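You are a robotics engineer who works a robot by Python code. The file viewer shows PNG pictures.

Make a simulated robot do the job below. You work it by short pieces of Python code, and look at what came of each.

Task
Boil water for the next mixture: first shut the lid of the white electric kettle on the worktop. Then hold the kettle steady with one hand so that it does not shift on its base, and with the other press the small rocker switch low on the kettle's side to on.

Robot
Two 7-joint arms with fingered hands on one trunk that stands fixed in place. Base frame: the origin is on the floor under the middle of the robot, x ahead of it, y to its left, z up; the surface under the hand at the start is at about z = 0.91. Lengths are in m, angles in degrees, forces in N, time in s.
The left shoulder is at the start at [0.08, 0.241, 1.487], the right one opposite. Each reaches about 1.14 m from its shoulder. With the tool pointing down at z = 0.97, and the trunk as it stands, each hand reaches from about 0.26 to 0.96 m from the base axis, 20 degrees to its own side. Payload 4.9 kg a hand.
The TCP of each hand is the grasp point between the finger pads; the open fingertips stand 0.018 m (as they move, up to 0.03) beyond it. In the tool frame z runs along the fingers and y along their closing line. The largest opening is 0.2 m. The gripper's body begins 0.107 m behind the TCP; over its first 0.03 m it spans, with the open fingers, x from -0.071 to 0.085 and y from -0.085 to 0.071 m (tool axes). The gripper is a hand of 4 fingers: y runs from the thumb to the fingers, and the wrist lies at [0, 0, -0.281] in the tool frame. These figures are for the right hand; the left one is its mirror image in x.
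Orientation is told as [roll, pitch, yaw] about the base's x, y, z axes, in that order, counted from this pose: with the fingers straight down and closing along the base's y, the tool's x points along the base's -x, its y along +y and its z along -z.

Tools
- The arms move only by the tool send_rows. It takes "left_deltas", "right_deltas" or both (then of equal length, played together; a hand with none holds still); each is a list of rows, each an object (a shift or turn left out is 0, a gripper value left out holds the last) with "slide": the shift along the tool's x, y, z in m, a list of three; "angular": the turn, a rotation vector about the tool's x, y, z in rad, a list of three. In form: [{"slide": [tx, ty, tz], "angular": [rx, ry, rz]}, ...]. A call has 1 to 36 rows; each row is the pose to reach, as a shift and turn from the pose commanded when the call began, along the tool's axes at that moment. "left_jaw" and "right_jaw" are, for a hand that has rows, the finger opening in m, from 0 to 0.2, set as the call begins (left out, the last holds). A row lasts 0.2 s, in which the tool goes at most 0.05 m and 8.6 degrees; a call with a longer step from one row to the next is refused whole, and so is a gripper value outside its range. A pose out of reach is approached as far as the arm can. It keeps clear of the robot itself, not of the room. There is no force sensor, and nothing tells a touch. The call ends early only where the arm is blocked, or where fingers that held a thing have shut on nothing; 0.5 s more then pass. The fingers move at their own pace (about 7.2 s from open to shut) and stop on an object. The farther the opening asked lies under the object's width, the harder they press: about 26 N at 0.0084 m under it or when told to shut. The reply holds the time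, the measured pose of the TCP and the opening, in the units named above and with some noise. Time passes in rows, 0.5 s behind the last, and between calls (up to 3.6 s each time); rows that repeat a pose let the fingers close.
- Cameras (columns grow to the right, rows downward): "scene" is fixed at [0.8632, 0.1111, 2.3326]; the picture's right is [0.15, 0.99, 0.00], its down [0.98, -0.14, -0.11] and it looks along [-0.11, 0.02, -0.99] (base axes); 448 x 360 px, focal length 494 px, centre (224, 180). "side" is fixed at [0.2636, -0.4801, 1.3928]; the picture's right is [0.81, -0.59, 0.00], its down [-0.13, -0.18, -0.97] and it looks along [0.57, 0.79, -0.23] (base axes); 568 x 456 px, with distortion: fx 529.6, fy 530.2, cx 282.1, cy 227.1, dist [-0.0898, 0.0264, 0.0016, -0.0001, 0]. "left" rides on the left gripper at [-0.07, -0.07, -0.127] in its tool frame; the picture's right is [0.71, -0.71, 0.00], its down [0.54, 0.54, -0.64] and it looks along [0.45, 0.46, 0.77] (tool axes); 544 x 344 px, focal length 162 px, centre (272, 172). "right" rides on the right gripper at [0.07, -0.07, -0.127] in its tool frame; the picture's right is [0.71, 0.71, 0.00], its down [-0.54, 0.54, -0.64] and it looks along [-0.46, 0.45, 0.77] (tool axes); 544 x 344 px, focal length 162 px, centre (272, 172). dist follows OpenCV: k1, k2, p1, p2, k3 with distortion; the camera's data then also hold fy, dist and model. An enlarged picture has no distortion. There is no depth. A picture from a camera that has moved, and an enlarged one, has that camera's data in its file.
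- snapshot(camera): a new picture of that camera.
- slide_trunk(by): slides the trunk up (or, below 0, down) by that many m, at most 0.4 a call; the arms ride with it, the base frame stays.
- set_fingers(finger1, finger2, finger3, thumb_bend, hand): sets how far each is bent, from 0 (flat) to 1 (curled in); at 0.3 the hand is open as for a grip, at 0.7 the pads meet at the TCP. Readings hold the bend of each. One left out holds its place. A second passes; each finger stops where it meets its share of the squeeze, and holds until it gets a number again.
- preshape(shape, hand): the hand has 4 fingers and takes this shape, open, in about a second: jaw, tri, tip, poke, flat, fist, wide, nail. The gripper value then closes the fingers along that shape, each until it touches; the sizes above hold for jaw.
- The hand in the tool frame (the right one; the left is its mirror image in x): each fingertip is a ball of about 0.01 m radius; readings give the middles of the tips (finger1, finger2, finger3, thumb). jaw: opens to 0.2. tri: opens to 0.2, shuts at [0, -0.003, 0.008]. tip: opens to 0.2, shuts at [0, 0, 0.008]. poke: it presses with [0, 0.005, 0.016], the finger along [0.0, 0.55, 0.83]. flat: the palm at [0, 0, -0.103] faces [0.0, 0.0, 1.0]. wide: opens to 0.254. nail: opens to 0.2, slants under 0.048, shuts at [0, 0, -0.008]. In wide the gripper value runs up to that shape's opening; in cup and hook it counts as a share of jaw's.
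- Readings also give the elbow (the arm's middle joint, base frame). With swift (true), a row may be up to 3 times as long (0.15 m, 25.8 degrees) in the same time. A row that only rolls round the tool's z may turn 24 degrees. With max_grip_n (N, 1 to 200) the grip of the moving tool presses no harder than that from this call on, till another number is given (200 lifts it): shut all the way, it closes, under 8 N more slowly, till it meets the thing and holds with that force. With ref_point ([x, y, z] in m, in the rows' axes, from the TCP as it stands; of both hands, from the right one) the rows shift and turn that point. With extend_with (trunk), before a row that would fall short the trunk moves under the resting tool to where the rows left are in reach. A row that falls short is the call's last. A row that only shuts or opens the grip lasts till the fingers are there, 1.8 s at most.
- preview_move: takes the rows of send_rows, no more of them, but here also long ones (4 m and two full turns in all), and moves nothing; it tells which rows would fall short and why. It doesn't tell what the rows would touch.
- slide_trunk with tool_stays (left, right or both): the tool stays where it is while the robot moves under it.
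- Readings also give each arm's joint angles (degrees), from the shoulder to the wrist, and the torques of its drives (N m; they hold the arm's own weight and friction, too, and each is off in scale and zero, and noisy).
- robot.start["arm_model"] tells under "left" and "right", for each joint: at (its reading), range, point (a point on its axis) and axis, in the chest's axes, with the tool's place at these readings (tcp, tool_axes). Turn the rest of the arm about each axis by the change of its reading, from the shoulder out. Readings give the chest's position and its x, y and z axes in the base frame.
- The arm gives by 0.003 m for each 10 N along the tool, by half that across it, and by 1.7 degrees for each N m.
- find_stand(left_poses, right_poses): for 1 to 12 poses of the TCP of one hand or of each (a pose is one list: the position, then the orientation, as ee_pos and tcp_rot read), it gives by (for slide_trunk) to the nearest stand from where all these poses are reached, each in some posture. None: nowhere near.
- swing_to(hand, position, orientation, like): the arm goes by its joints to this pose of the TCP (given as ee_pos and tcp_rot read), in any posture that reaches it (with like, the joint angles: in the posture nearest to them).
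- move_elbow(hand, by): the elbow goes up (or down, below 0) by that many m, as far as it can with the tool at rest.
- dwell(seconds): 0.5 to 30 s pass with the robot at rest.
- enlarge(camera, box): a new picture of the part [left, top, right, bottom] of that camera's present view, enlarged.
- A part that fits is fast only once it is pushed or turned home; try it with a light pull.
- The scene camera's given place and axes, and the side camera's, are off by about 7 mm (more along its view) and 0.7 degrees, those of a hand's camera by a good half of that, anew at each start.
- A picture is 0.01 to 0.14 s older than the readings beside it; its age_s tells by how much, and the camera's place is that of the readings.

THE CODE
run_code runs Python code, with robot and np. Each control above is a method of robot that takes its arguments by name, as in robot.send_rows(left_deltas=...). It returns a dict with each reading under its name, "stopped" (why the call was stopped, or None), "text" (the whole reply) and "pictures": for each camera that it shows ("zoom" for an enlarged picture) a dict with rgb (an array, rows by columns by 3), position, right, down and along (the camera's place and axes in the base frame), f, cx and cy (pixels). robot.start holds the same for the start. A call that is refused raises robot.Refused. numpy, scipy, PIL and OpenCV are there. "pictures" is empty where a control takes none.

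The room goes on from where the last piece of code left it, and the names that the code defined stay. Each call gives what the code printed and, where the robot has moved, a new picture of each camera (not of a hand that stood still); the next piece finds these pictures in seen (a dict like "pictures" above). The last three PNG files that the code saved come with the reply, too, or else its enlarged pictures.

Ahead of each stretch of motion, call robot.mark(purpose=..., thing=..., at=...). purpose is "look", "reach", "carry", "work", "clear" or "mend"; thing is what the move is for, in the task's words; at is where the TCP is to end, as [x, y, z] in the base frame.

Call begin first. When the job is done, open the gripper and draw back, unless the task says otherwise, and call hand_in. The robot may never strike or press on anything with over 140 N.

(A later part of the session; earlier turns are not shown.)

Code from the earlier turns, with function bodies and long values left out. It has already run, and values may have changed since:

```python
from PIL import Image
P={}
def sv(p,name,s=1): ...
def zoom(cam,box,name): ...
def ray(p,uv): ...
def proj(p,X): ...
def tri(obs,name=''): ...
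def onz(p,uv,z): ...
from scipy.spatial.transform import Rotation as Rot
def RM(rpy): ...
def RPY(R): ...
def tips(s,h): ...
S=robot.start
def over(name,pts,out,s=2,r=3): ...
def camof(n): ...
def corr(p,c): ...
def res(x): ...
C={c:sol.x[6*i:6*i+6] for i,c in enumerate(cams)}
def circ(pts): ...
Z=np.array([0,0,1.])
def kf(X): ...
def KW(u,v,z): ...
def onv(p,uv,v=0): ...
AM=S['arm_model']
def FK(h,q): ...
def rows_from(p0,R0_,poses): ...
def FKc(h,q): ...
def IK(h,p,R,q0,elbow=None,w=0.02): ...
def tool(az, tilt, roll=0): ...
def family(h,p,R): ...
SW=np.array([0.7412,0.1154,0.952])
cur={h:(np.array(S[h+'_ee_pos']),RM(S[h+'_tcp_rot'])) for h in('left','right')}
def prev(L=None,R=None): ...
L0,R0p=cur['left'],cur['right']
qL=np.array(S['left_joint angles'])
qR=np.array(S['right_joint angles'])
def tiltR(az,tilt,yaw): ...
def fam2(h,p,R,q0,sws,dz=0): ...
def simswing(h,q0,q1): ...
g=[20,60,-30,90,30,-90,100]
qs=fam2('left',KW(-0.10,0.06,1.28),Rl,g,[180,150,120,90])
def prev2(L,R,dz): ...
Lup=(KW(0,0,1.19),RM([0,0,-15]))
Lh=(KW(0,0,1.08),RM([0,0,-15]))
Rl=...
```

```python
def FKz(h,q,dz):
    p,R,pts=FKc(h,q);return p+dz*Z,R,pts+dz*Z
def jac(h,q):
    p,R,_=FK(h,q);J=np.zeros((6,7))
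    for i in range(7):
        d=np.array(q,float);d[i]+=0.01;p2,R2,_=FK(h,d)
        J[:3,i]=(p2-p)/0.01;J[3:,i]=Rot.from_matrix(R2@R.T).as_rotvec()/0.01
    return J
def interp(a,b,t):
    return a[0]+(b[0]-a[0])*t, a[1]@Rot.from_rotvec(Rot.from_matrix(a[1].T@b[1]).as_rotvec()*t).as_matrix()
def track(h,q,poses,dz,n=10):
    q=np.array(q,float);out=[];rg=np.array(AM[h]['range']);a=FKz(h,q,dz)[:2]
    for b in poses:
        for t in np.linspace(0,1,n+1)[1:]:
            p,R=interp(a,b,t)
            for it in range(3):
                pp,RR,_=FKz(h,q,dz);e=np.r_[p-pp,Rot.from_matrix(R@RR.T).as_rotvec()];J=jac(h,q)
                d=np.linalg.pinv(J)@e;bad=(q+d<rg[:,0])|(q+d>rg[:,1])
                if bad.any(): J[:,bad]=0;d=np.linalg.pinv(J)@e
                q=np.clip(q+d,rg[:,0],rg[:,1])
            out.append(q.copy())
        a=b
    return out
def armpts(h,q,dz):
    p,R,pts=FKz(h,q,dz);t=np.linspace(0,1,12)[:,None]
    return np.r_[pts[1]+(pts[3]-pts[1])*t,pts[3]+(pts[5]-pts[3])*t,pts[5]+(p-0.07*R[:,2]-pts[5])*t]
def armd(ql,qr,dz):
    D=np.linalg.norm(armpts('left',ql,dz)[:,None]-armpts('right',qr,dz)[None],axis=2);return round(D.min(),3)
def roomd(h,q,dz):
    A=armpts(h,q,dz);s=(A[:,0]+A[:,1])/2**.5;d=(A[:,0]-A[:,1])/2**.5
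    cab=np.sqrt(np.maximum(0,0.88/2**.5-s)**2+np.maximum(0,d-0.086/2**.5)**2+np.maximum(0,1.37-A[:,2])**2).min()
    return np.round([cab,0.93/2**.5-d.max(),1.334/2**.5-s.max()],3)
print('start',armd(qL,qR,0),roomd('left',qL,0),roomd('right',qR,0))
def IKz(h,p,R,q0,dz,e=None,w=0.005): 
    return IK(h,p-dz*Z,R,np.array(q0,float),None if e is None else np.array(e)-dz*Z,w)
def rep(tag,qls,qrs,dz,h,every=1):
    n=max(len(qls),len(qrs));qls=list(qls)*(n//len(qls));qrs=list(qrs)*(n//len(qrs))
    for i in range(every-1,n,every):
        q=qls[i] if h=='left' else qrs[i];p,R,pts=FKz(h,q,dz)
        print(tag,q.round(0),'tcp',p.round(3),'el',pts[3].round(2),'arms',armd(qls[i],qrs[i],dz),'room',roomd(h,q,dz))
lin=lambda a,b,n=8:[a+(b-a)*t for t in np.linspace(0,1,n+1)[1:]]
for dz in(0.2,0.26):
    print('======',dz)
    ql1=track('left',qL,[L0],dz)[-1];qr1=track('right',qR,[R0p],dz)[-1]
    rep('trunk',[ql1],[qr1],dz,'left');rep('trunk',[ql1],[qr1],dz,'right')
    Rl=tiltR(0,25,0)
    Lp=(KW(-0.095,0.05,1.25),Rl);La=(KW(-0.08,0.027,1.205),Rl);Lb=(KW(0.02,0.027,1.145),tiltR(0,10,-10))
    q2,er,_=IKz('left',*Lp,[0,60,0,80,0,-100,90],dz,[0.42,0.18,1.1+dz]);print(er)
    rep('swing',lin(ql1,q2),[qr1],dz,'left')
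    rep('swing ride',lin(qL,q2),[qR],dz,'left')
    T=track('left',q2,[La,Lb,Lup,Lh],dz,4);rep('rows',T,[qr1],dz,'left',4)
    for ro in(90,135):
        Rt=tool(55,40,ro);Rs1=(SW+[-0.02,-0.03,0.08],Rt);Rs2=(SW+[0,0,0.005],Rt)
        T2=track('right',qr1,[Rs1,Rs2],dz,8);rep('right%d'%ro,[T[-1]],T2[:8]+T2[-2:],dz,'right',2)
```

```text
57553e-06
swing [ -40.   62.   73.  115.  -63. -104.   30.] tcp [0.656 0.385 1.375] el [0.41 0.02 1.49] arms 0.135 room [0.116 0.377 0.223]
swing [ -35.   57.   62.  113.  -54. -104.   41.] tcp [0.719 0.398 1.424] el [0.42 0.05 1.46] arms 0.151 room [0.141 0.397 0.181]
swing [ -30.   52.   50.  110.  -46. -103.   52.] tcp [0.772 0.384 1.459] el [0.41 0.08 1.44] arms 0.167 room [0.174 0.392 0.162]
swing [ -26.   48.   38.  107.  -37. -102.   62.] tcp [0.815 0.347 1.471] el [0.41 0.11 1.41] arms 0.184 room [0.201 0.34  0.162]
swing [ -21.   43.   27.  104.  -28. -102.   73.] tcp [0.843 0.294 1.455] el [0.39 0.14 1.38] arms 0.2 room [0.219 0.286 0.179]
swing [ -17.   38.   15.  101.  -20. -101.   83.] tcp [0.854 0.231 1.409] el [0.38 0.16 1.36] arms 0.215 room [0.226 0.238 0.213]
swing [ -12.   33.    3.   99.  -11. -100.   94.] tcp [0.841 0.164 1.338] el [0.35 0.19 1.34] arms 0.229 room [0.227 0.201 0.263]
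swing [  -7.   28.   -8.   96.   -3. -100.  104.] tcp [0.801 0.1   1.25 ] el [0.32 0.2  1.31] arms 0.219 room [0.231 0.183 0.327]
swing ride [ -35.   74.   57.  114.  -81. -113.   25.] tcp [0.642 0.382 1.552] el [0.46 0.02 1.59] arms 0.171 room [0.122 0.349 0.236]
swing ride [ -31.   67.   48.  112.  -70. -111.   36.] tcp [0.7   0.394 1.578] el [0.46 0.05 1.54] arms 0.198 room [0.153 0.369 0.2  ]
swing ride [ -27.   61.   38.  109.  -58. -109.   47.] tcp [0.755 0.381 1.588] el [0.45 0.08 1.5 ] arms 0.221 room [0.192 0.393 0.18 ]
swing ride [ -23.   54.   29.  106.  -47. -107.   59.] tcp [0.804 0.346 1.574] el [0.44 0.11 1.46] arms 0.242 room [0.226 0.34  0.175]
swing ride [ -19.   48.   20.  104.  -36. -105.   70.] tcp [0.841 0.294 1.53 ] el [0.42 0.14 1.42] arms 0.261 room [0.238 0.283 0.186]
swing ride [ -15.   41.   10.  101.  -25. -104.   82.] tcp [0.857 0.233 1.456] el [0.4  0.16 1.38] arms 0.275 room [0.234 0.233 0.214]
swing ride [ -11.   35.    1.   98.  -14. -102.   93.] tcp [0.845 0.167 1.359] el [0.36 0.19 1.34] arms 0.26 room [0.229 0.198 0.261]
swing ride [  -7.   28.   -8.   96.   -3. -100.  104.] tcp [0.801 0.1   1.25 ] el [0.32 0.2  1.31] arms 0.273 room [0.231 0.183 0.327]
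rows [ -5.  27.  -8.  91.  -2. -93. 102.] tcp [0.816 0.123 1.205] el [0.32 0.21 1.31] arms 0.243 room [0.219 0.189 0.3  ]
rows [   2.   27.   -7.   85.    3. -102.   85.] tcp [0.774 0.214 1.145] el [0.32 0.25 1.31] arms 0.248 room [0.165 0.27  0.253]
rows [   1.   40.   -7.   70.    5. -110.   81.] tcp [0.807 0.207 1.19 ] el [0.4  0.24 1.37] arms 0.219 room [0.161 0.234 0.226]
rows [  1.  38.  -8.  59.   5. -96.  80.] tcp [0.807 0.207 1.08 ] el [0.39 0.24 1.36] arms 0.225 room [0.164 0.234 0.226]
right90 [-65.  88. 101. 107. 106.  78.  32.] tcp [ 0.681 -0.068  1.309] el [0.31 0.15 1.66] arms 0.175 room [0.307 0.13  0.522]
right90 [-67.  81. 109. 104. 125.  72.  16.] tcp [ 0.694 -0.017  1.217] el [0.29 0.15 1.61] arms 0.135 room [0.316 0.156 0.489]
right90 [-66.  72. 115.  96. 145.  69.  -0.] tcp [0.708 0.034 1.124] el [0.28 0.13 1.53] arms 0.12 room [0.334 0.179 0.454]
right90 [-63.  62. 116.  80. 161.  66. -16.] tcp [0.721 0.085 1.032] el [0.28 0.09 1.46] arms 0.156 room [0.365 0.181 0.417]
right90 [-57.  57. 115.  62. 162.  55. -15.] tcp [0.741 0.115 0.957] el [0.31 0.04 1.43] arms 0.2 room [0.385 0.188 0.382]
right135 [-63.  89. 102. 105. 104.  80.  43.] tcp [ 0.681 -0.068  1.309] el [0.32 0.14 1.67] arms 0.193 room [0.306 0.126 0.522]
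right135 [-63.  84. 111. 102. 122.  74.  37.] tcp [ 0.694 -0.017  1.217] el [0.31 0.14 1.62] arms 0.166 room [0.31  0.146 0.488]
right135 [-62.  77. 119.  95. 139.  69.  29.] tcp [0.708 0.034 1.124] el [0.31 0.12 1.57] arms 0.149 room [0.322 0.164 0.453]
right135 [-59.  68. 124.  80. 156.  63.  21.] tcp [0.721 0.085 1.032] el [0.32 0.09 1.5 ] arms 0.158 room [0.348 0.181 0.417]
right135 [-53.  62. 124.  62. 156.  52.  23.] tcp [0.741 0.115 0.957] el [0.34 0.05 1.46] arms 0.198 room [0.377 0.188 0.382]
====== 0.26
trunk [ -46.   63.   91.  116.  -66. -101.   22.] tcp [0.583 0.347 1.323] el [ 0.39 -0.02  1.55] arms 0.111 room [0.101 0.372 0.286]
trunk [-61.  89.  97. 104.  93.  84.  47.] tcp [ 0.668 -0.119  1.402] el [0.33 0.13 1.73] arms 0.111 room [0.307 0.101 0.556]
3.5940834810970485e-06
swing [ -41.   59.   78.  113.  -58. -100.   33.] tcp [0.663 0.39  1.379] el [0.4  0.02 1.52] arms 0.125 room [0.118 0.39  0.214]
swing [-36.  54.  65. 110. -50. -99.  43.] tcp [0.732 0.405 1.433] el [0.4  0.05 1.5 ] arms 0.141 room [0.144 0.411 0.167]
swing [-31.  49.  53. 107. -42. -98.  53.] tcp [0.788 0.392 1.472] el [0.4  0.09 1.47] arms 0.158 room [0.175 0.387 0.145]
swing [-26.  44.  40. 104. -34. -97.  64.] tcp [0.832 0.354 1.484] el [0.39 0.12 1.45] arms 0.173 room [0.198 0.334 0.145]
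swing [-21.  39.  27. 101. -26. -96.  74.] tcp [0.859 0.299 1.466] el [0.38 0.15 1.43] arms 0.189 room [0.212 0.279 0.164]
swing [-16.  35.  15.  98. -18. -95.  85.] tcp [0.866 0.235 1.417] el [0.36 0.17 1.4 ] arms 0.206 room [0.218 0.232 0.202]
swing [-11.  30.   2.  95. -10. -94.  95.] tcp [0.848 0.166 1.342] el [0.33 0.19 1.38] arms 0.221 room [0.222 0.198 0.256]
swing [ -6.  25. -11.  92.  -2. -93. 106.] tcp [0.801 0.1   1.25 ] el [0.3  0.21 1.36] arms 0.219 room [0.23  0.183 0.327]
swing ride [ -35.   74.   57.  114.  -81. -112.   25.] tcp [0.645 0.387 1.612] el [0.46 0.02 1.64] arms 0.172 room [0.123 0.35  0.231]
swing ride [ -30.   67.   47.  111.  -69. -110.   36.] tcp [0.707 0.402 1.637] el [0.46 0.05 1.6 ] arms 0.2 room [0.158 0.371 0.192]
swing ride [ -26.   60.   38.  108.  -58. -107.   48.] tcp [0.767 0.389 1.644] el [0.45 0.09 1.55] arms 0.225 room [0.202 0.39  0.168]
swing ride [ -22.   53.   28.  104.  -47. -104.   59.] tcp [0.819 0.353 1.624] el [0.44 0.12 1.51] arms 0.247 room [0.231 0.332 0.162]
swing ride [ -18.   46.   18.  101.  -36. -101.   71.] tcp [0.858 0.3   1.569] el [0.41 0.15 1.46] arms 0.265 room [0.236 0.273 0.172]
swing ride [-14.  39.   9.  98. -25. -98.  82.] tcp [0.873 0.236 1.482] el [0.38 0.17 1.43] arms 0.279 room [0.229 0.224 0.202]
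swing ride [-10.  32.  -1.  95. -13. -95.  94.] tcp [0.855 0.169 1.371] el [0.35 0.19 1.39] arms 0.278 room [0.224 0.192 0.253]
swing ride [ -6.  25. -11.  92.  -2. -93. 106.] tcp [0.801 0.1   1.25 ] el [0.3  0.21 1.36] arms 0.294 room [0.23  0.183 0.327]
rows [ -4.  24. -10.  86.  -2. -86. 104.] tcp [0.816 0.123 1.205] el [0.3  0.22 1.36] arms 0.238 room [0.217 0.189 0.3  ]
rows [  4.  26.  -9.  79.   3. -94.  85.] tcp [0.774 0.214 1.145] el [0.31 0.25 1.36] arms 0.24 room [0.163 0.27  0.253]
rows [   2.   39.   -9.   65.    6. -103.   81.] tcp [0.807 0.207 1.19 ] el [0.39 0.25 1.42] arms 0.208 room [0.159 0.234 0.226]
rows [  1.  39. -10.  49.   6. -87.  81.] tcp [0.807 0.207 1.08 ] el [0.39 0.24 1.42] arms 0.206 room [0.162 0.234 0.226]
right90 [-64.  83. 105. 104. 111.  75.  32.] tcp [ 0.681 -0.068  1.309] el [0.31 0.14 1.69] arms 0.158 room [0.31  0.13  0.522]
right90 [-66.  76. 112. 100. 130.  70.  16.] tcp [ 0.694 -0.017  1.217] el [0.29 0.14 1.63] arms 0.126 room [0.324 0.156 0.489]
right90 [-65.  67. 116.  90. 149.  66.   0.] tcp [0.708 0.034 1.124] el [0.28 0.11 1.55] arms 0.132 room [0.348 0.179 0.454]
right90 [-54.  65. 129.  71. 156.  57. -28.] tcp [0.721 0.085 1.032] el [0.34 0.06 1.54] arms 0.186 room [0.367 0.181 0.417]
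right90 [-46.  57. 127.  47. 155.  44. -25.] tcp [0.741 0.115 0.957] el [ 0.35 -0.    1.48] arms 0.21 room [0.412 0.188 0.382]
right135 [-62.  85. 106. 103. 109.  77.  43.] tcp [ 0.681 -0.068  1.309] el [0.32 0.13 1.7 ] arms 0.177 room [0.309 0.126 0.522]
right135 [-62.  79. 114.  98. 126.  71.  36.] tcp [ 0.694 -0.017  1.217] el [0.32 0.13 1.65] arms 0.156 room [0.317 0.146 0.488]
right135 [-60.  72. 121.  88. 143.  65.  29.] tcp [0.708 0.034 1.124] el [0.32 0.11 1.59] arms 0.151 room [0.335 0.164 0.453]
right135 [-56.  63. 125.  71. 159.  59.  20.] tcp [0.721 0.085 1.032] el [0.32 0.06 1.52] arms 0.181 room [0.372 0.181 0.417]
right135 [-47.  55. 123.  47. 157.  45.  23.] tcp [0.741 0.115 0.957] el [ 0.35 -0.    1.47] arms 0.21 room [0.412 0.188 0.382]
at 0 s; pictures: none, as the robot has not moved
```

```python
print('start',armd(qL,qR,0),roomd('left',qL,0),roomd('right',qR,0))
dz=0
Rl=tiltR(10,15,-5)
Lp=(KW(-0.10,0.08,1.26),Rl);La=(KW(-0.08,0.027,1.205),Rl);Lb=(KW(0.02,0.027,1.145),tiltR(10,10,-10))
Lh=(KW(0,0,1.075),RM([0,0,-15]))
T=track('left',qL,[Lp,La,Lb,Lup,Lh],dz,4);rep('rows',T,[qR],dz,'left',2)
qh,er,_=IKz('left',*Lh,T[-1],0,[0.42,0.2,1.15]);rep('down',[qh],[qR],0,'left')
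for az,tl,ro in[(55,40,90),(55,40,135),(55,30,135),(55,25,180),(55,35,45)]:
    Rt=tool(az,tl,ro);Rs1=(SW+[-0.02,-0.03,0.08],Rt);Rs2=(SW+[0,0,0.005],Rt);print(az,tl,ro,RPY(Rt),'finger',Rt@[0,.55,.83])
    T2=track('right',qR,[Rs1,Rs2],dz,8);rep(' right',[qh],T2[:8]+T2[-2:],dz,'right',2)
    print('   without lowering',[armd(T[-1],q,0) for q in T2[:8]])
```

```text
start 0.142 [0.101 0.335 0.286] [0.323 0.102 0.556]
rows [ -51.   77.   68.  110.  -79. -110.   35.] tcp [0.679 0.215 1.292] el [ 0.39 -0.08  1.4 ] arms 0.145 room [0.244 0.331 0.319]
rows [-57.  75.  68.  95. -70. -99.  54.] tcp [0.776 0.083 1.26 ] el [ 0.35 -0.1   1.39] arms 0.148 room [0.389 0.178 0.351]
rows [-54.  74.  70.  92. -68. -96.  54.] tcp [0.796 0.103 1.232] el [ 0.37 -0.09  1.38] arms 0.158 room [0.38  0.178 0.323]
rows [-51.  72.  71.  89. -66. -94.  54.] tcp [0.816 0.123 1.205] el [ 0.38 -0.07  1.37] arms 0.165 room [0.371 0.178 0.294]
rows [-49.  70.  73.  93. -64. -96.  46.] tcp [0.795 0.168 1.175] el [ 0.39 -0.05  1.35] arms 0.177 room [0.333 0.224 0.275]
rows [-47.  68.  75.  95. -63. -97.  39.] tcp [0.774 0.214 1.145] el [ 0.39 -0.04  1.33] arms 0.189 room [0.295 0.269 0.255]
rows [ -42.   71.   73.   87.  -67. -101.   39.] tcp [0.79  0.21  1.167] el [ 0.42 -0.02  1.36] arms 0.179 room [0.312 0.251 0.241]
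rows [ -38.   75.   71.   78.  -71. -104.   40.] tcp [0.807 0.207 1.19 ] el [0.45 0.01 1.38] arms 0.168 room [0.323 0.234 0.226]
rows [ -38.   71.   74.   77.  -68. -101.   41.] tcp [0.807 0.207 1.132] el [0.44 0.01 1.36] arms 0.183 room [0.32  0.234 0.226]
rows [-38.  68.  76.  75. -65. -97.  42.] tcp [0.807 0.207 1.075] el [0.43 0.01 1.33] arms 0.197 room [0.317 0.234 0.226]
down [ -23.   49.   35.   75.  -28. -115.   60.] tcp [0.807 0.207 1.075] el [0.42 0.12 1.22] arms 0.259 room [0.274 0.234 0.226]
55 40 90 [ -0. -40.  55.] finger [-0.1445  0.7525 -0.6358]
 right [-66. 101.  86. 107.  89.  88.  36.] tcp [ 0.681 -0.068  1.309] el [0.29 0.14 1.57] arms 0.209 room [0.316 0.131 0.522]
 right [-69.  96.  95. 111. 107.  80.  19.] tcp [ 0.694 -0.017  1.217] el [0.28 0.16 1.53] arms 0.167 room [0.313 0.157 0.489]
 right [-69.  90. 105. 110. 127.  77.   1.] tcp [0.708 0.034 1.124] el [0.28 0.16 1.47] arms 0.12 room [0.311 0.179 0.454]
 right [-67.  81. 113. 102. 145.  77. -16.] tcp [0.721 0.085 1.032] el [0.29 0.15 1.4 ] arms 0.071 room [0.316 0.181 0.417]
 right [-65.  76. 116.  90. 149.  70. -15.] tcp [0.741 0.115 0.957] el [0.3  0.13 1.36] arms 0.057 room [0.323 0.188 0.382]
   without lowering [np.float64(0.176), np.float64(0.157), np.float64(0.137), np.float64(0.116), np.float64(0.092), np.float64(0.065), np.float64(0.038), np.float64(0.01)]
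55 40 135 [ 30.6821 -27.034    2.4537] finger [ 0.1583  0.9041 -0.3858]
 right [-64. 101.  86. 105.  88.  91.  46.] tcp [ 0.681 -0.068  1.309] el [0.31 0.14 1.58] arms 0.219 room [0.315 0.127 0.522]
 right [-66.  97.  96. 109. 105.  84.  41.] tcp [ 0.694 -0.017  1.217] el [0.3  0.15 1.54] arms 0.183 room [0.311 0.147 0.488]
 right [-66.  92. 107. 108. 124.  78.  33.] tcp [0.708 0.034 1.124] el [0.3  0.15 1.49] arms 0.145 room [0.308 0.165 0.453]
 right [-65.  85. 116. 102. 143.  75.  25.] tcp [0.721 0.085 1.032] el [0.3  0.15 1.43] arms 0.101 room [0.311 0.181 0.417]
 right [-63.  79. 120.  90. 147.  67.  26.] tcp [0.741 0.115 0.957] el [0.31 0.13 1.38] arms 0.079 room [0.317 0.188 0.382]
   without lowering [np.float64(0.18), np.float64(0.163), np.float64(0.145), np.float64(0.126), np.float64(0.106), np.float64(0.086), np.float64(0.048), np.float64(0.003)]
55 30 135 [ 22.2077 -20.7048   5.8934] finger [ 0.1126  0.8389 -0.5243]
 right [-64. 100.  86. 104.  86.  92.  48.] tcp [ 0.681 -0.068  1.309] el [0.31 0.14 1.57] arms 0.216 room [0.314 0.127 0.519]
 right [-66.  96.  95. 106. 101.  84.  45.] tcp [ 0.694 -0.017  1.217] el [0.3  0.15 1.53] arms 0.176 room [0.309 0.15  0.482]
 right [-67.  91. 104. 104. 116.  78.  40.] tcp [0.708 0.034 1.124] el [0.29 0.15 1.48] arms 0.136 room [0.306 0.17  0.445]
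 right [-66.  85. 112.  98. 131.  72.  35.] tcp [0.721 0.085 1.032] el [0.29 0.15 1.43] arms 0.095 room [0.308 0.188 0.407]
 right [-64.  79. 115.  86. 134.  65.  38.] tcp [0.741 0.115 0.957] el [0.31 0.13 1.38] arms 0.075 room [0.311 0.195 0.372]
   without lowering [np.float64(0.178), np.float64(0.159), np.float64(0.14), np.float64(0.119), np.float64(0.099), np.float64(0.078), np.float64(0.05), np.float64(0.017)]
55 25 180 [ 25.   0. -35.] finger [ 0.4871  0.6957 -0.5198]
 right [-63. 100.  86. 102.  86.  94.  60.] tcp [ 0.681 -0.068  1.309] el [0.32 0.13 1.57] arms 0.218 room [0.313 0.121 0.517]
 right [-65.  95.  94. 102.  98.  88.  69.] tcp [ 0.694 -0.017  1.217] el [0.31 0.14 1.53] arms 0.18 room [0.308 0.14  0.479]
 right [-66.  91. 103. 100. 111.  80.  78.] tcp [0.708 0.034 1.124] el [0.3  0.15 1.48] arms 0.141 room [0.305 0.163 0.44 ]
 right [-66.  86. 111.  95. 123.  70.  85.] tcp [0.721 0.085 1.032] el [0.29 0.15 1.44] arms 0.103 room [0.303 0.192 0.402]
 right [-63.  80. 114.  84. 126.  63.  89.] tcp [0.741 0.115 0.957] el [0.31 0.13 1.39] arms 0.082 room [0.306 0.199 0.367]
   without lowering [np.float64(0.178), np.float64(0.159), np.float64(0.14), np.float64(0.12), np.float64(0.101), np.float64(0.082), np.float64(0.057), np.float64(0.021)]
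55 35 45 [-26.341  -23.9275 105.6773] finger [-0.2282  0.3521 -0.903 ]
 right [-68. 100.  85. 107.  87.  86.  26.] tcp [ 0.681 -0.068  1.309] el [0.28 0.15 1.57] arms 0.2 room [0.316 0.134 0.521]
 right [-71.  95.  94. 111. 105.  77.  -1.] tcp [ 0.694 -0.017  1.217] el [0.26 0.17 1.52] arms 0.15 room [0.314 0.161 0.487]
 right [-71.  88. 103. 109. 125.  76. -29.] tcp [0.708 0.034 1.124] el [0.26 0.17 1.46] arms 0.098 room [0.312 0.183 0.451]
 right [-69.  78. 107. 100. 142.  78. -54.] tcp [0.721 0.085 1.032] el [0.27 0.15 1.38] arms 0.049 room [0.319 0.184 0.412]
 right [-66.  73. 110.  89. 145.  70. -51.] tcp [0.741 0.115 0.957] el [0.28 0.13 1.34] arms 0.045 room [0.327 0.191 0.377]
   without lowering [np.float64(0.173), np.float64(0.151), np.float64(0.127), np.float64(0.104), np.float64(0.079), np.float64(0.048), np.float64(0.02), np.float64(0.018)]
at 0 s; pictures: none, as the robot has not moved
```

```python
def onplane(p,uv,p0,n):
    o,d=ray(p,uv);return o+d*((np.array(p0)-o)@n)/(d@n)
pr=np.array(S['right_ee_pos'])
for uv in[(1000,527),(993,370),(942,148)]: print('thumb',onplane('s4',np.array(uv)/2,pr,np.array([1,0,0]))-pr)
for uv in[(837,529),(836,416),(816,240),(728,5)]: print('f3',onplane('s4',np.array(uv)/2,pr,np.array([0,1,0]))-pr)
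for tl in(0,4,8):
    Lh_=(KW(0,0,1.078),tiltR(-20,tl,-15))
    qh_,er,_=IKz('left',*Lh_,T[-1],0,[0.42,0.2,1.15]);rep('down%d'%tl,[qh_],[qR],0,'left')
    for nm,Rt,off in[('poke55/40/135',tool(55,40,135),0),('poke65/50/135',tool(65,50,135),0),('poke65/50/45',tool(65,50,45),0),('open55',RM([0,0,-35]),.11),('open75',RM([0,0,-15]),.11)]:
        o=[]
        for hz in(0.06,0.0):
            p=SW+[0,0,hz]-Rt@[0,off,0.008]
            q,er,pts=IKz('right',p,Rt,[-55,95,140,90,140,50,0],0,[0.45,-0.05,1.6])
            o.append((armd(qh_,q,0),armd(T[-1],q,0)))
        print('   ',nm,q.round(0),pts[3].round(2),np.array(o).ravel(),roomd('right',q,0),'cam',kf(p+Rt@[.07,-.07,-.127]).round(3))
```

```text
thumb [ 0.     -0.1107 -0.008 ]
thumb [ 0.     -0.1065  0.0192]
thumb [ 0.     -0.0924  0.0581]
f3 [ 0.109   0.     -0.0087]
f3 [0.1051 0.     0.0174]
f3 [0.0924 0.     0.0563]
f3 [0.0551 0.     0.1025]
down0 [ -23.   49.   36.   75.  -30. -115.   59.] tcp [0.807 0.207 1.078] el [0.42 0.12 1.22] arms 0.258 room [0.275 0.234 0.226]
    poke55/40/135 [-45.  98. 147.  91. 134.  50.   1.] [0.41 0.06 1.51] [0.173 0.074 0.153 0.043] [0.343 0.187 0.387] cam [-0.138  0.238  0.992]
    poke65/50/135 [-40.  94. 147.  88. 135.  65.  -9.] [0.44 0.03 1.48] [0.192 0.091 0.178 0.065] [0.367 0.144 0.394] cam [-0.164  0.225  0.963]
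    poke65/50/45 [-40.  94. 147.  88. 135.  65. -99.] [0.44 0.03 1.48] [0.192 0.091 0.178 0.065] [0.367 0.144 0.394] cam [-0.198  0.113  1.039]
    open55 [-46. 103. 147.  84.  60.  38. 109.] [0.4  0.06 1.56] [0.145 0.075 0.132 0.049] [0.342 0.196 0.446] cam [-0.086  0.289  1.087]
    open75 [-42. 102. 147.  79.  56.  40.  91.] [0.42 0.04 1.55] [0.166 0.098 0.152 0.074] [0.359 0.16  0.433] cam [-0.15   0.267  1.087]
down4 [ -21.   45.   31.   80.  -22. -115.   62.] tcp [0.807 0.207 1.078] el [0.41 0.14 1.2 ] arms 0.266 room [0.263 0.238 0.229]
    poke55/40/135 [-45.  98. 147.  91. 134.  50.   1.] [0.41 0.06 1.51] [0.179 0.074 0.172 0.043] [0.343 0.187 0.387] cam [-0.138  0.238  0.992]
    poke65/50/135 [-40.  94. 147.  88. 135.  65.  -9.] [0.44 0.03 1.48] [0.191 0.091 0.199 0.065] [0.367 0.144 0.394] cam [-0.164  0.225  0.963]
    poke65/50/45 [-40.  94. 147.  88. 135.  65. -99.] [0.44 0.03 1.48] [0.191 0.091 0.199 0.065] [0.367 0.144 0.394] cam [-0.198  0.113  1.039]
    open55 [-46. 103. 147.  84.  60.  38. 109.] [0.4  0.06 1.56] [0.161 0.075 0.148 0.049] [0.342 0.196 0.446] cam [-0.086  0.289  1.087]
    open75 [-42. 102. 147.  79.  56.  40.  91.] [0.42 0.04 1.55] [0.18  0.098 0.167 0.074] [0.359 0.16  0.433] cam [-0.15   0.267  1.087]
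down8 [ -14.   41.   18.   84.  -10. -115.   69.] tcp [0.807 0.207 1.078] el [0.39 0.18 1.17] arms 0.278 room [0.243 0.242 0.231]
    poke55/40/135 [-45.  98. 147.  91. 134.  50.   1.] [0.41 0.06 1.51] [0.177 0.074 0.203 0.043] [0.343 0.187 0.387] cam [-0.138  0.238  0.992]
    poke65/50/135 [-40.  94. 147.  88. 135.  65.  -9.] [0.44 0.03 1.48] [0.19  0.091 0.224 0.065] [0.367 0.144 0.394] cam [-0.164  0.225  0.963]
    poke65/50/45 [-40.  94. 147.  88. 135.  65. -99.] [0.44 0.03 1.48] [0.19  0.091 0.224 0.065] [0.367 0.144 0.394] cam [-0.198  0.113  1.039]
    open55 [-46. 103. 147.  84.  60.  38. 109.] [0.4  0.06 1.56] [0.182 0.075 0.173 0.049] [0.342 0.196 0.446] cam [-0.086  0.289  1.087]
    open75 [-42. 102. 147.  79.  56.  40.  91.] [0.42 0.04 1.55] [0.199 0.098 0.19  0.074] [0.359 0.16  0.433] cam [-0.15   0.267  1.087]
at 0 s; pictures: none, as the robot has not moved
```

```python
from scipy.interpolate import BPoly
cur={h:(np.array(S[h+'_ee_pos']),RM([0,0,0])) for h in('left','right')}
def bez(a,ctrl,b,n,rot_end=1.0):
    pts=np.array([a[0]]+list(ctrl)+[b[0]]);B=BPoly(pts[:,None,:],[0,1]);tt=np.linspace(0,1,400);X=B(tt)
    s=np.r_[0,np.cumsum(np.linalg.norm(np.diff(X,axis=0),axis=1))];s/=s[-1];out=[]
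    for k in range(1,n+1):
        f=0.5-0.5*np.cos(np.pi*k/n)
        out.append((B(np.interp(f,s,tt)),interp(a,b,min(1,f/rot_end))[1]))
    return out
def show(r):
    print('stopped',r['stopped'],'t',r.get('time_s'))
    for h in('left','right'):
        print(h,[r.get(h+'_'+k) for k in('ee_pos','tcp_rot','grip_width','bend','elbow')],'cmd',cur[h][0],RPY(cur[h][1]).round(1))
        print('   q',r.get(h+'_joint angles'),'tau',r.get(h+'_joint torques'))
def go(L=None,R=None,**kw):
    global last
    if L: kw['left_deltas']=rows_from(*cur['left'],L)
    if R: kw['right_deltas']=rows_from(*cur['right'],R)
    last=robot.send_rows(**kw)
    if L: cur['left']=L[-1]
    if R: cur['right']=R[-1]
    show(last)
    if last['stopped']: print(last['text'])
    return last
RL=tiltR(-20,5,-15);F1=np.array([-0.11,0,0.008])
HU,HZ=-0.062,1.1245
def lidtip(th,l=0.078,n=0.019,v=-0.033):
    t=np.radians(th);return KW(HU+l*np.cos(t)-n*np.sin(t),v,HZ+l*np.sin(t)+n*np.cos(t))
def f1pose(tip): return (tip-RL@F1,RL)
pre=f1pose(KW(-0.088,-0.033,1.206))
path1=bez(cur['left'],[f1pose(KW(-0.06,-0.03,1.31))[0],f1pose(KW(-0.10,-0.035,1.305))[0]],pre,16,0.7)
for p,R in path1: print(p,kf(p+R@F1))
arc=[f1pose(lidtip(t)) for t in np.linspace(88,4,15)]
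prev(path1+arc)
rep('sim',track('left',qL,path1,0,1),[qR],0,'left',3)
over('s3',[lidtip(t,v=0,n=0.008) for t in np.linspace(81,0,10)]+[pre[0]+RL@F1,KW(HU,0,HZ)],'a.png')
```

```text
[0.5848 0.3452 1.3226] [0.1719 0.044  1.3147]
[0.5918 0.3389 1.322 ] [0.1622 0.0408 1.3145]
[0.603  0.3287 1.321 ] [0.1465 0.0357 1.3142]
[0.6181 0.3149 1.3197] [0.1254 0.0289 1.3137]
[0.6364 0.298  1.318 ] [0.0997 0.0208 1.313 ]
[0.6571 0.2787 1.3157] [0.0703 0.0118 1.3119]
[0.6794 0.2576 1.3128] [0.0385 0.0024 1.3103]
[0.7024 0.2355 1.3088] [ 0.0055 -0.007   1.3076]
[0.7248 0.2134 1.3027] [-0.0272 -0.0158  1.3029]
[0.7452 0.1926 1.2926] [-0.0576 -0.0232  1.2941]
[0.7603 0.1765 1.2751] [-0.0788 -0.03    1.2767]
[0.7668 0.1691 1.2524] [-0.0882 -0.0328  1.254 ]
[0.768  0.1678 1.2321] [-0.0899 -0.0333  1.2337]
[0.7677 0.1683 1.2169] [-0.0893 -0.0332  1.2185]
[0.7671 0.1691 1.2076] [-0.0884 -0.0331  1.2091]
[0.7669 0.1694 1.2044] [-0.088 -0.033  1.206]
every row is in reach
left fingertips at the last pose, as now bent (base frame): [[0.829, 0.233, 1.151], [0.752, 0.367, 1.14], [0.617, 0.289, 1.132], [0.695, 0.155, 1.142]]
sim [ -40.   81.   67.  115.  -90. -115.   16.] tcp [0.603 0.329 1.321] el [ 0.44 -0.02  1.43] arms 0.14 room [0.126 0.333 0.285]
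sim [ -43.   81.   68.  108.  -86. -114.   22.] tcp [0.657 0.279 1.316] el [ 0.43 -0.04  1.43] arms 0.136 room [0.193 0.329 0.283]
sim [ -45.   81.   69.   98.  -80. -111.   29.] tcp [0.725 0.213 1.303] el [ 0.42 -0.05  1.43] arms 0.134 room [0.277 0.301 0.282]
sim [ -46.   79.   72.   91.  -74. -106.   35.] tcp [0.767 0.169 1.252] el [ 0.41 -0.05  1.42] arms 0.143 room [0.327 0.241 0.284]
sim [ -47.   76.   74.   91.  -71. -103.   36.] tcp [0.767 0.169 1.208] el [ 0.41 -0.05  1.39] arms 0.155 room [0.326 0.24  0.284]
at 0 s; pictures: scene, side, a.png
```

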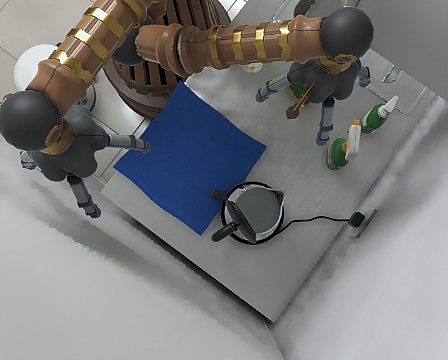

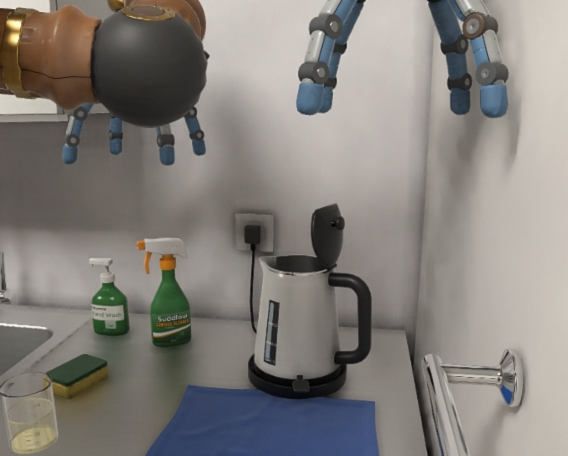

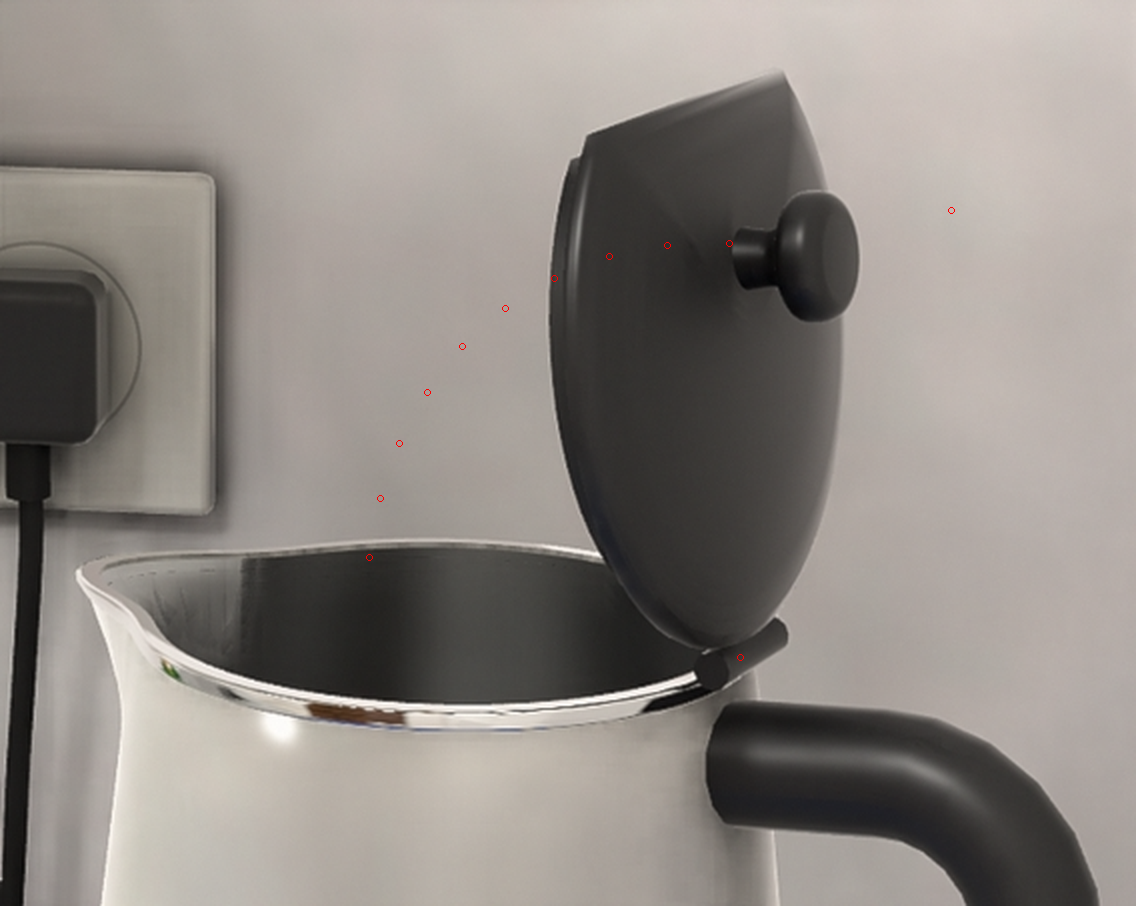

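```python
path1=bez(cur['left'],[f1pose(KW(-0.05,-0.03,1.275))[0],f1pose(KW(-0.10,-0.035,1.305))[0]],pre,16,0.7)
print([kf(p+R@F1).round(3) for p,R in path1[8:13]])
robot.mark(purpose='reach',thing='lid of the white electric kettle',at=pre[0].tolist())
go(path1)
def zc(cam,box,name):
    r=robot.enlarge(camera=cam,box=box);p=r['pictures']['zoom'];P[name]=corr(p,C[cam]) if cam in('side','scene') else p
    sv(p,name+'.png',1.5);return P[name]
zc('side',[230,170,400,310],'s8');print(kf(tips(last,'left')[0]))
```

```text
[array([-0.019, -0.014,  1.289]), array([-0.05 , -0.022,  1.283]), array([-0.074, -0.029,  1.272]), array([-0.087, -0.033,  1.252]), array([-0.09 , -0.033,  1.233])]
stopped None t 4.3
left [[0.7646, 0.1687, 1.2061], [-0.5, -5.1, -15.0], 0.2003, [0.3, 0.3, 0.3, 0.3], [0.404, -0.0604, 1.4231]] cmd [0.7669 0.1694 1.2044] [ -0.4  -5.  -15. ]
   q [-48.5, 80.9, 80.0, 91.9, -76.3, -97.6, 33.9] tau [-0.3, 34.9, -14.44, 3.48, 0.4, -0.14, 0.28]
right [[0.668, -0.1191, 1.4014], [0.0, 0.1, 0.0], 0.1999, [0.3, 0.3, 0.3, 0.3], [0.3253, 0.1146, 1.6099]] cmd [ 0.6677 -0.1194  1.4019] [0. 0. 0.]
   q [-60.7, 104.7, 78.3, 98.5, 73.6, 98.9, 49.3] tau [-0.62, 31.81, -14.05, -1.97, 0.06, 0.06, 0.05]
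[-0.0875 -0.0308  1.208 ]
at 4 s; pictures: scene, left, side, s8.png
```

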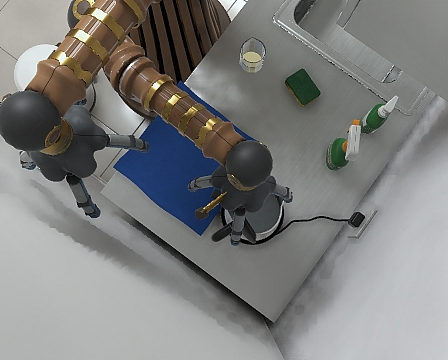

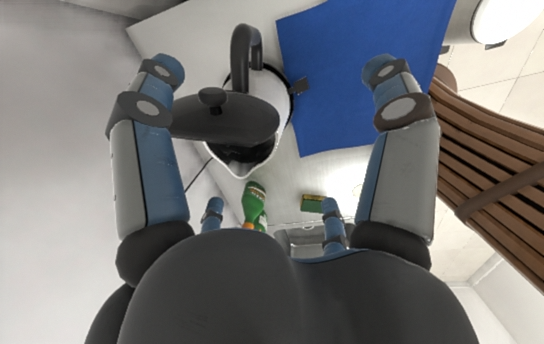

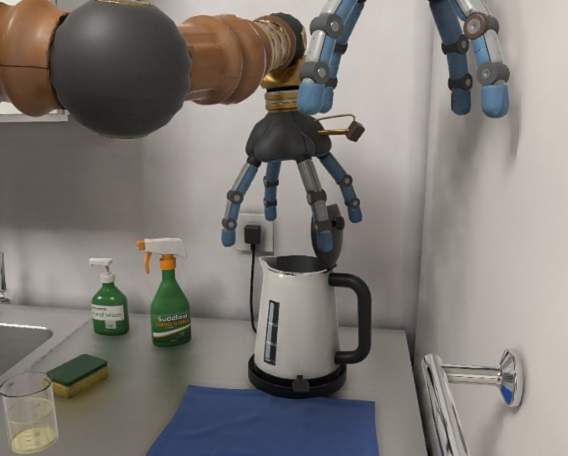

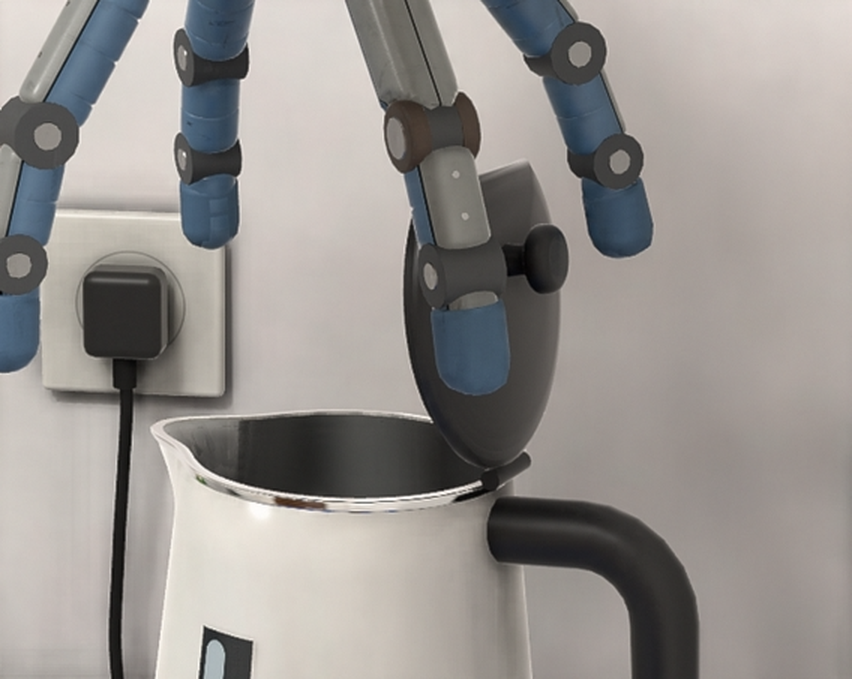

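```python
print(proj('s8',tips(last,'left'))*1.5)
n=16
ths=[95+(4-95)*(0.5-0.5*np.cos(np.pi*k/n)) for k in range(1,n+1)]
arc=[f1pose(lidtip(t,v=-0.034)) for t in ths]
robot.mark(purpose='work',thing='lid of the white electric kettle',at=arc[-1][0].tolist())
go(arc)
zc('side',[245,205,365,300],'s9');print(kf(tips(last,'left')[0]),proj('s9',tips(last,'left'))*1.5)
zc('left',[130,20,330,170],'l1');
```

```text
[[614.8445 229.8428]
 [209.1587 223.372 ]
 [  4.4177 341.7091]
 [466.9858 366.0272]]
stopped None t 8.0
left [[0.7225, 0.2613, 1.1498], [-0.5, -5.1, -15.0], 0.2003, [0.3, 0.3, 0.3, 0.3], [0.4166, -0.0379, 1.3817]] cmd [0.725  0.2629 1.1473] [ -0.4  -5.  -15. ]
   q [-44.9, 75.8, 84.1, 100.3, -71.8, -96.6, 22.0] tau [-0.55, 32.7, -14.52, 3.36, 0.41, -0.12, 0.36]
right [[0.6679, -0.1188, 1.4015], [0.0, 0.1, 0.0], 0.1999, [0.3, 0.3, 0.3, 0.3], [0.3253, 0.1146, 1.6099]] cmd [ 0.6677 -0.1194  1.4019] [0. 0. 0.]
   q [-60.7, 104.7, 78.3, 98.6, 73.6, 98.8, 49.3] tau [0.73, 32.14, -13.37, -3.21, -0.09, -0.11, 0.12]
[ 0.0142 -0.0313  1.1517] [[ 389.3928  265.8344]
 [-144.5813  245.9292]
 [-474.5659  433.06  ]
 [ 124.1159  479.8765]]
at 8 s; pictures: scene, left, side, s9.png, l1.png
```

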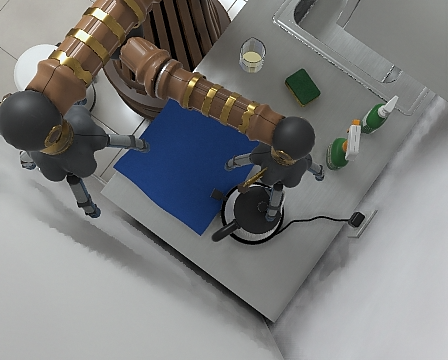

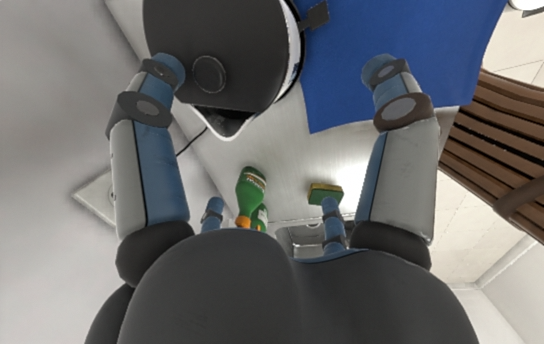

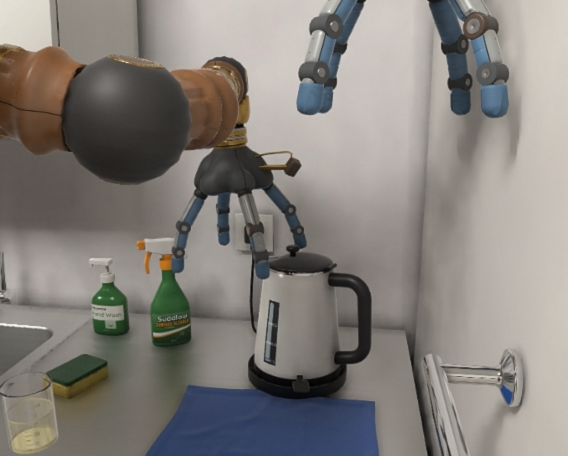

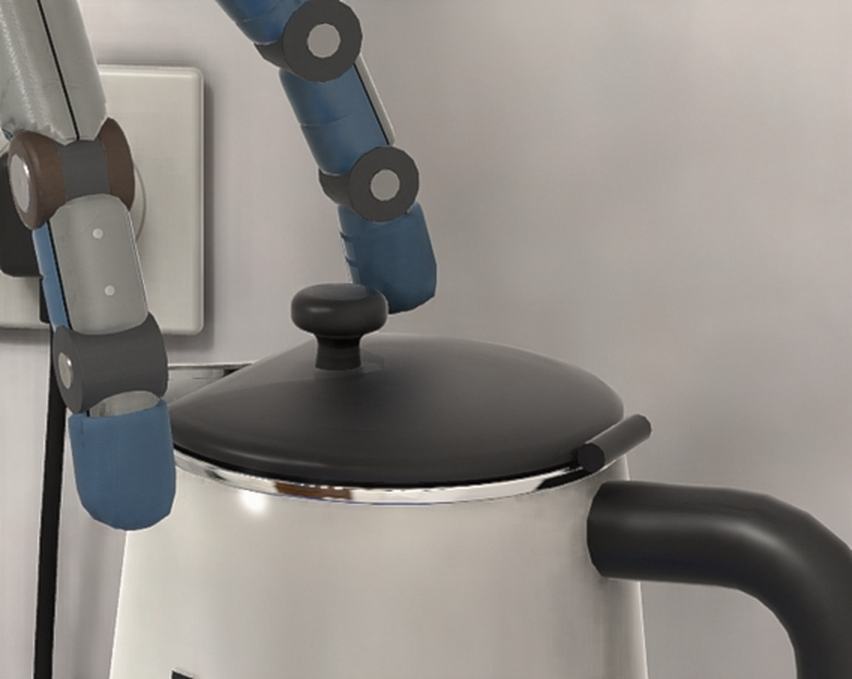

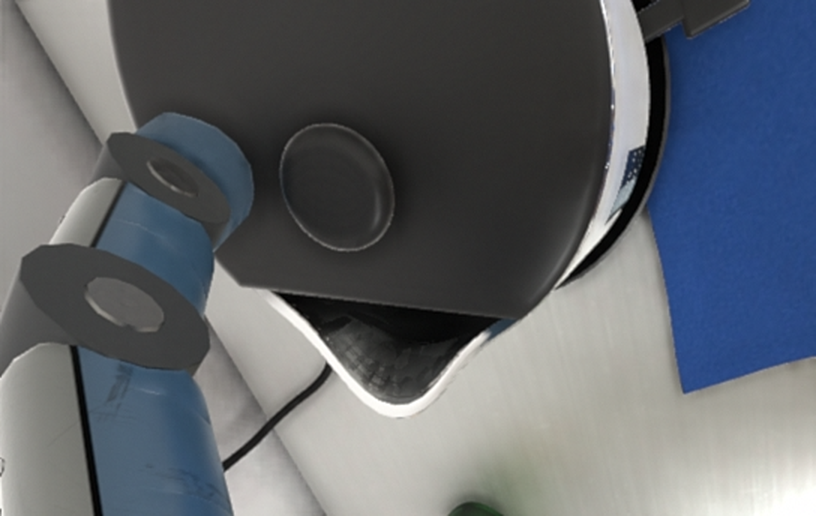

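```python
for uv in[(339,293),(339,364)]:
    k=kf(onv('s9',np.array(uv)/1.5,-0.002));print(k,np.degrees(np.arctan2(k[2]-HZ,k[0]-HU)))
for uv in[(416,128),(374,129)]:
    k=kf(onv('s3',uv,-0.002));print(k,np.degrees(np.arctan2(k[2]-HZ,k[0]-HU)))
p=zc('side',[258,235,342,290],'s10')
im=(255*(p['rgb']/255.)**0.55).astype('uint8');Image.fromarray(im).resize((1136,906),Image.LANCZOS).save('a.png')
```

```text
[ 0.0132 -0.002   1.1517] 19.887245301699284
[ 0.013  -0.002   1.1336] 6.885239375339623
[-0.0771 -0.002   1.2023] 100.98229113706115
[-0.0606 -0.002   1.2001] 88.96927345050885
at 8 s; pictures: s10.png, a.png
```

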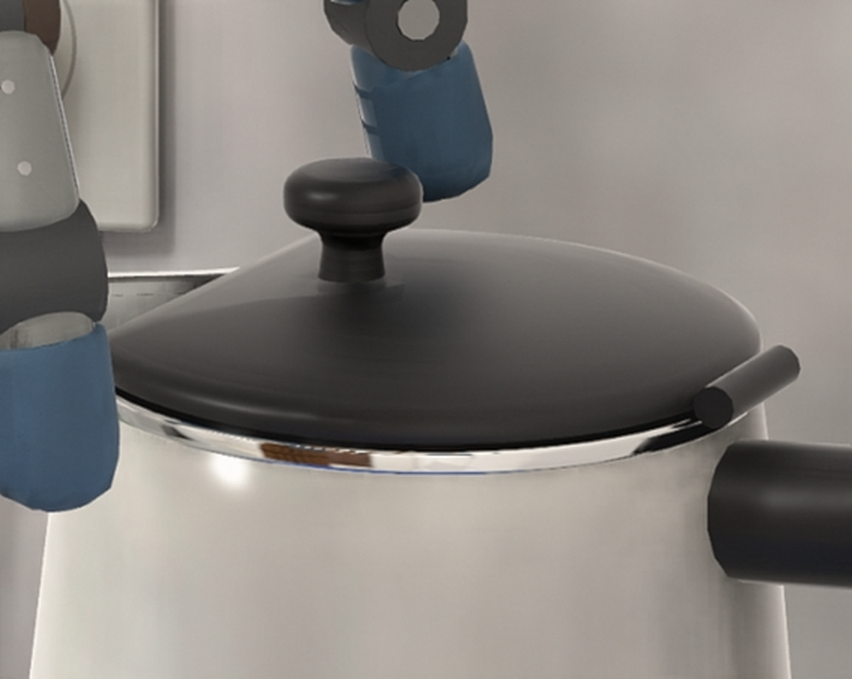

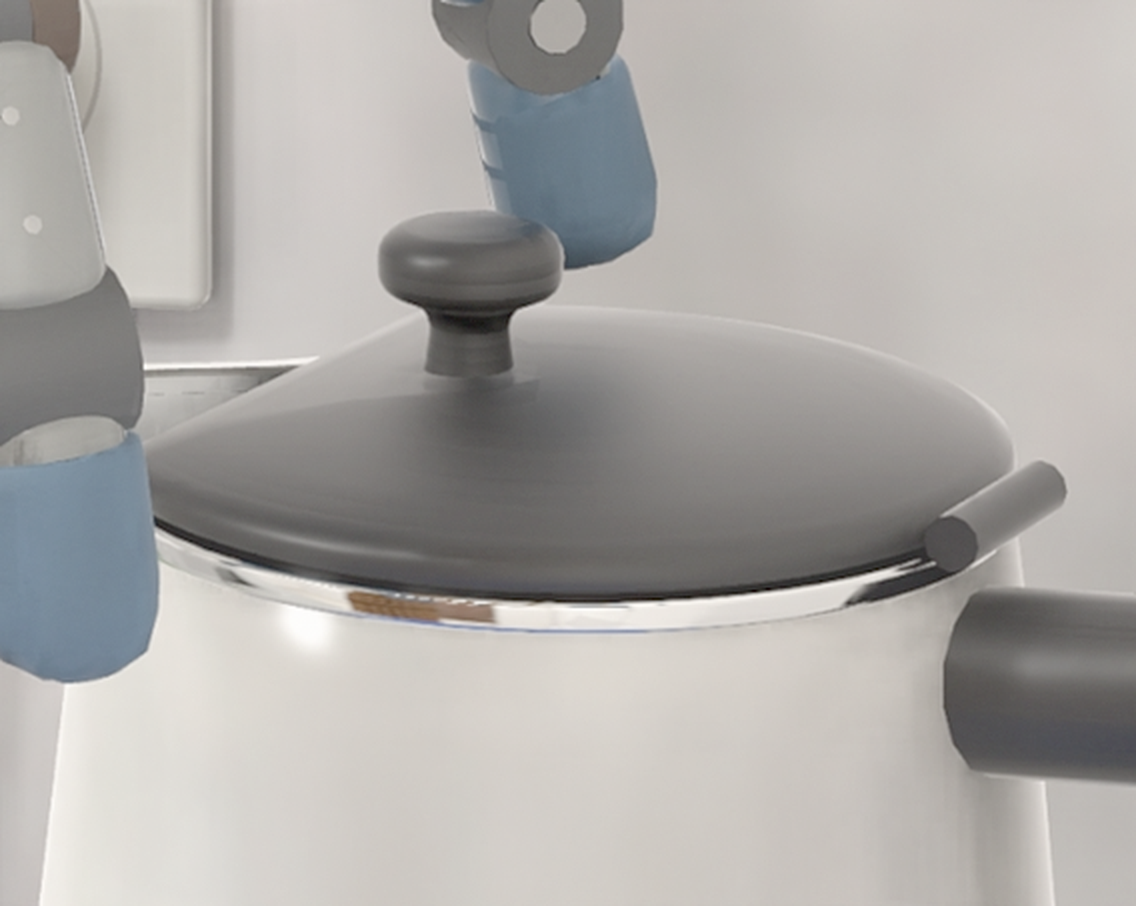

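```python
p0=cur['left'][0]
path=[(p0-Z*d,RL) for d in(0.004,0.009,0.0125,0.015)]
robot.mark(purpose='work',thing='lid of the white electric kettle',at=path[-1][0].tolist())
go(path);print(kf(tips(last,'left')[0]))
p=zc('side',[258,235,342,290],'s11')
im=(255*(p['rgb']/255.)**0.55).astype('uint8');Image.fromarray(im).resize((1136,906),Image.LANCZOS).save('a.png')
```

```text
stopped None t 9.2
left [[0.7224, 0.2617, 1.1357], [-0.5, -5.7, -15.0], 0.2003, [0.29, 0.3, 0.3, 0.3], [0.4153, -0.0337, 1.3779]] cmd [0.725  0.2629 1.1323] [ -0.4  -5.  -15. ]
   q [-45.1, 75.4, 85.4, 100.4, -70.7, -95.3, 21.7] tau [-0.47, 31.0, -12.34, 3.74, 0.14, -0.13, 0.33]
right [[0.6677, -0.1189, 1.4016], [0.0, 0.1, 0.0], 0.1999, [0.3, 0.3, 0.3, 0.3], [0.3285, 0.1126, 1.6112]] cmd [ 0.6677 -0.1194  1.4019] [0. 0. 0.]
   q [-60.7, 104.7, 78.3, 98.5, 73.6, 98.9, 49.4] tau [0.3, 31.2, -13.1, -4.0, 0.09, -0.11, 0.06]
[ 0.0139 -0.032   1.1388]
at 9 s; pictures: scene, left, side, s11.png, a.png
```

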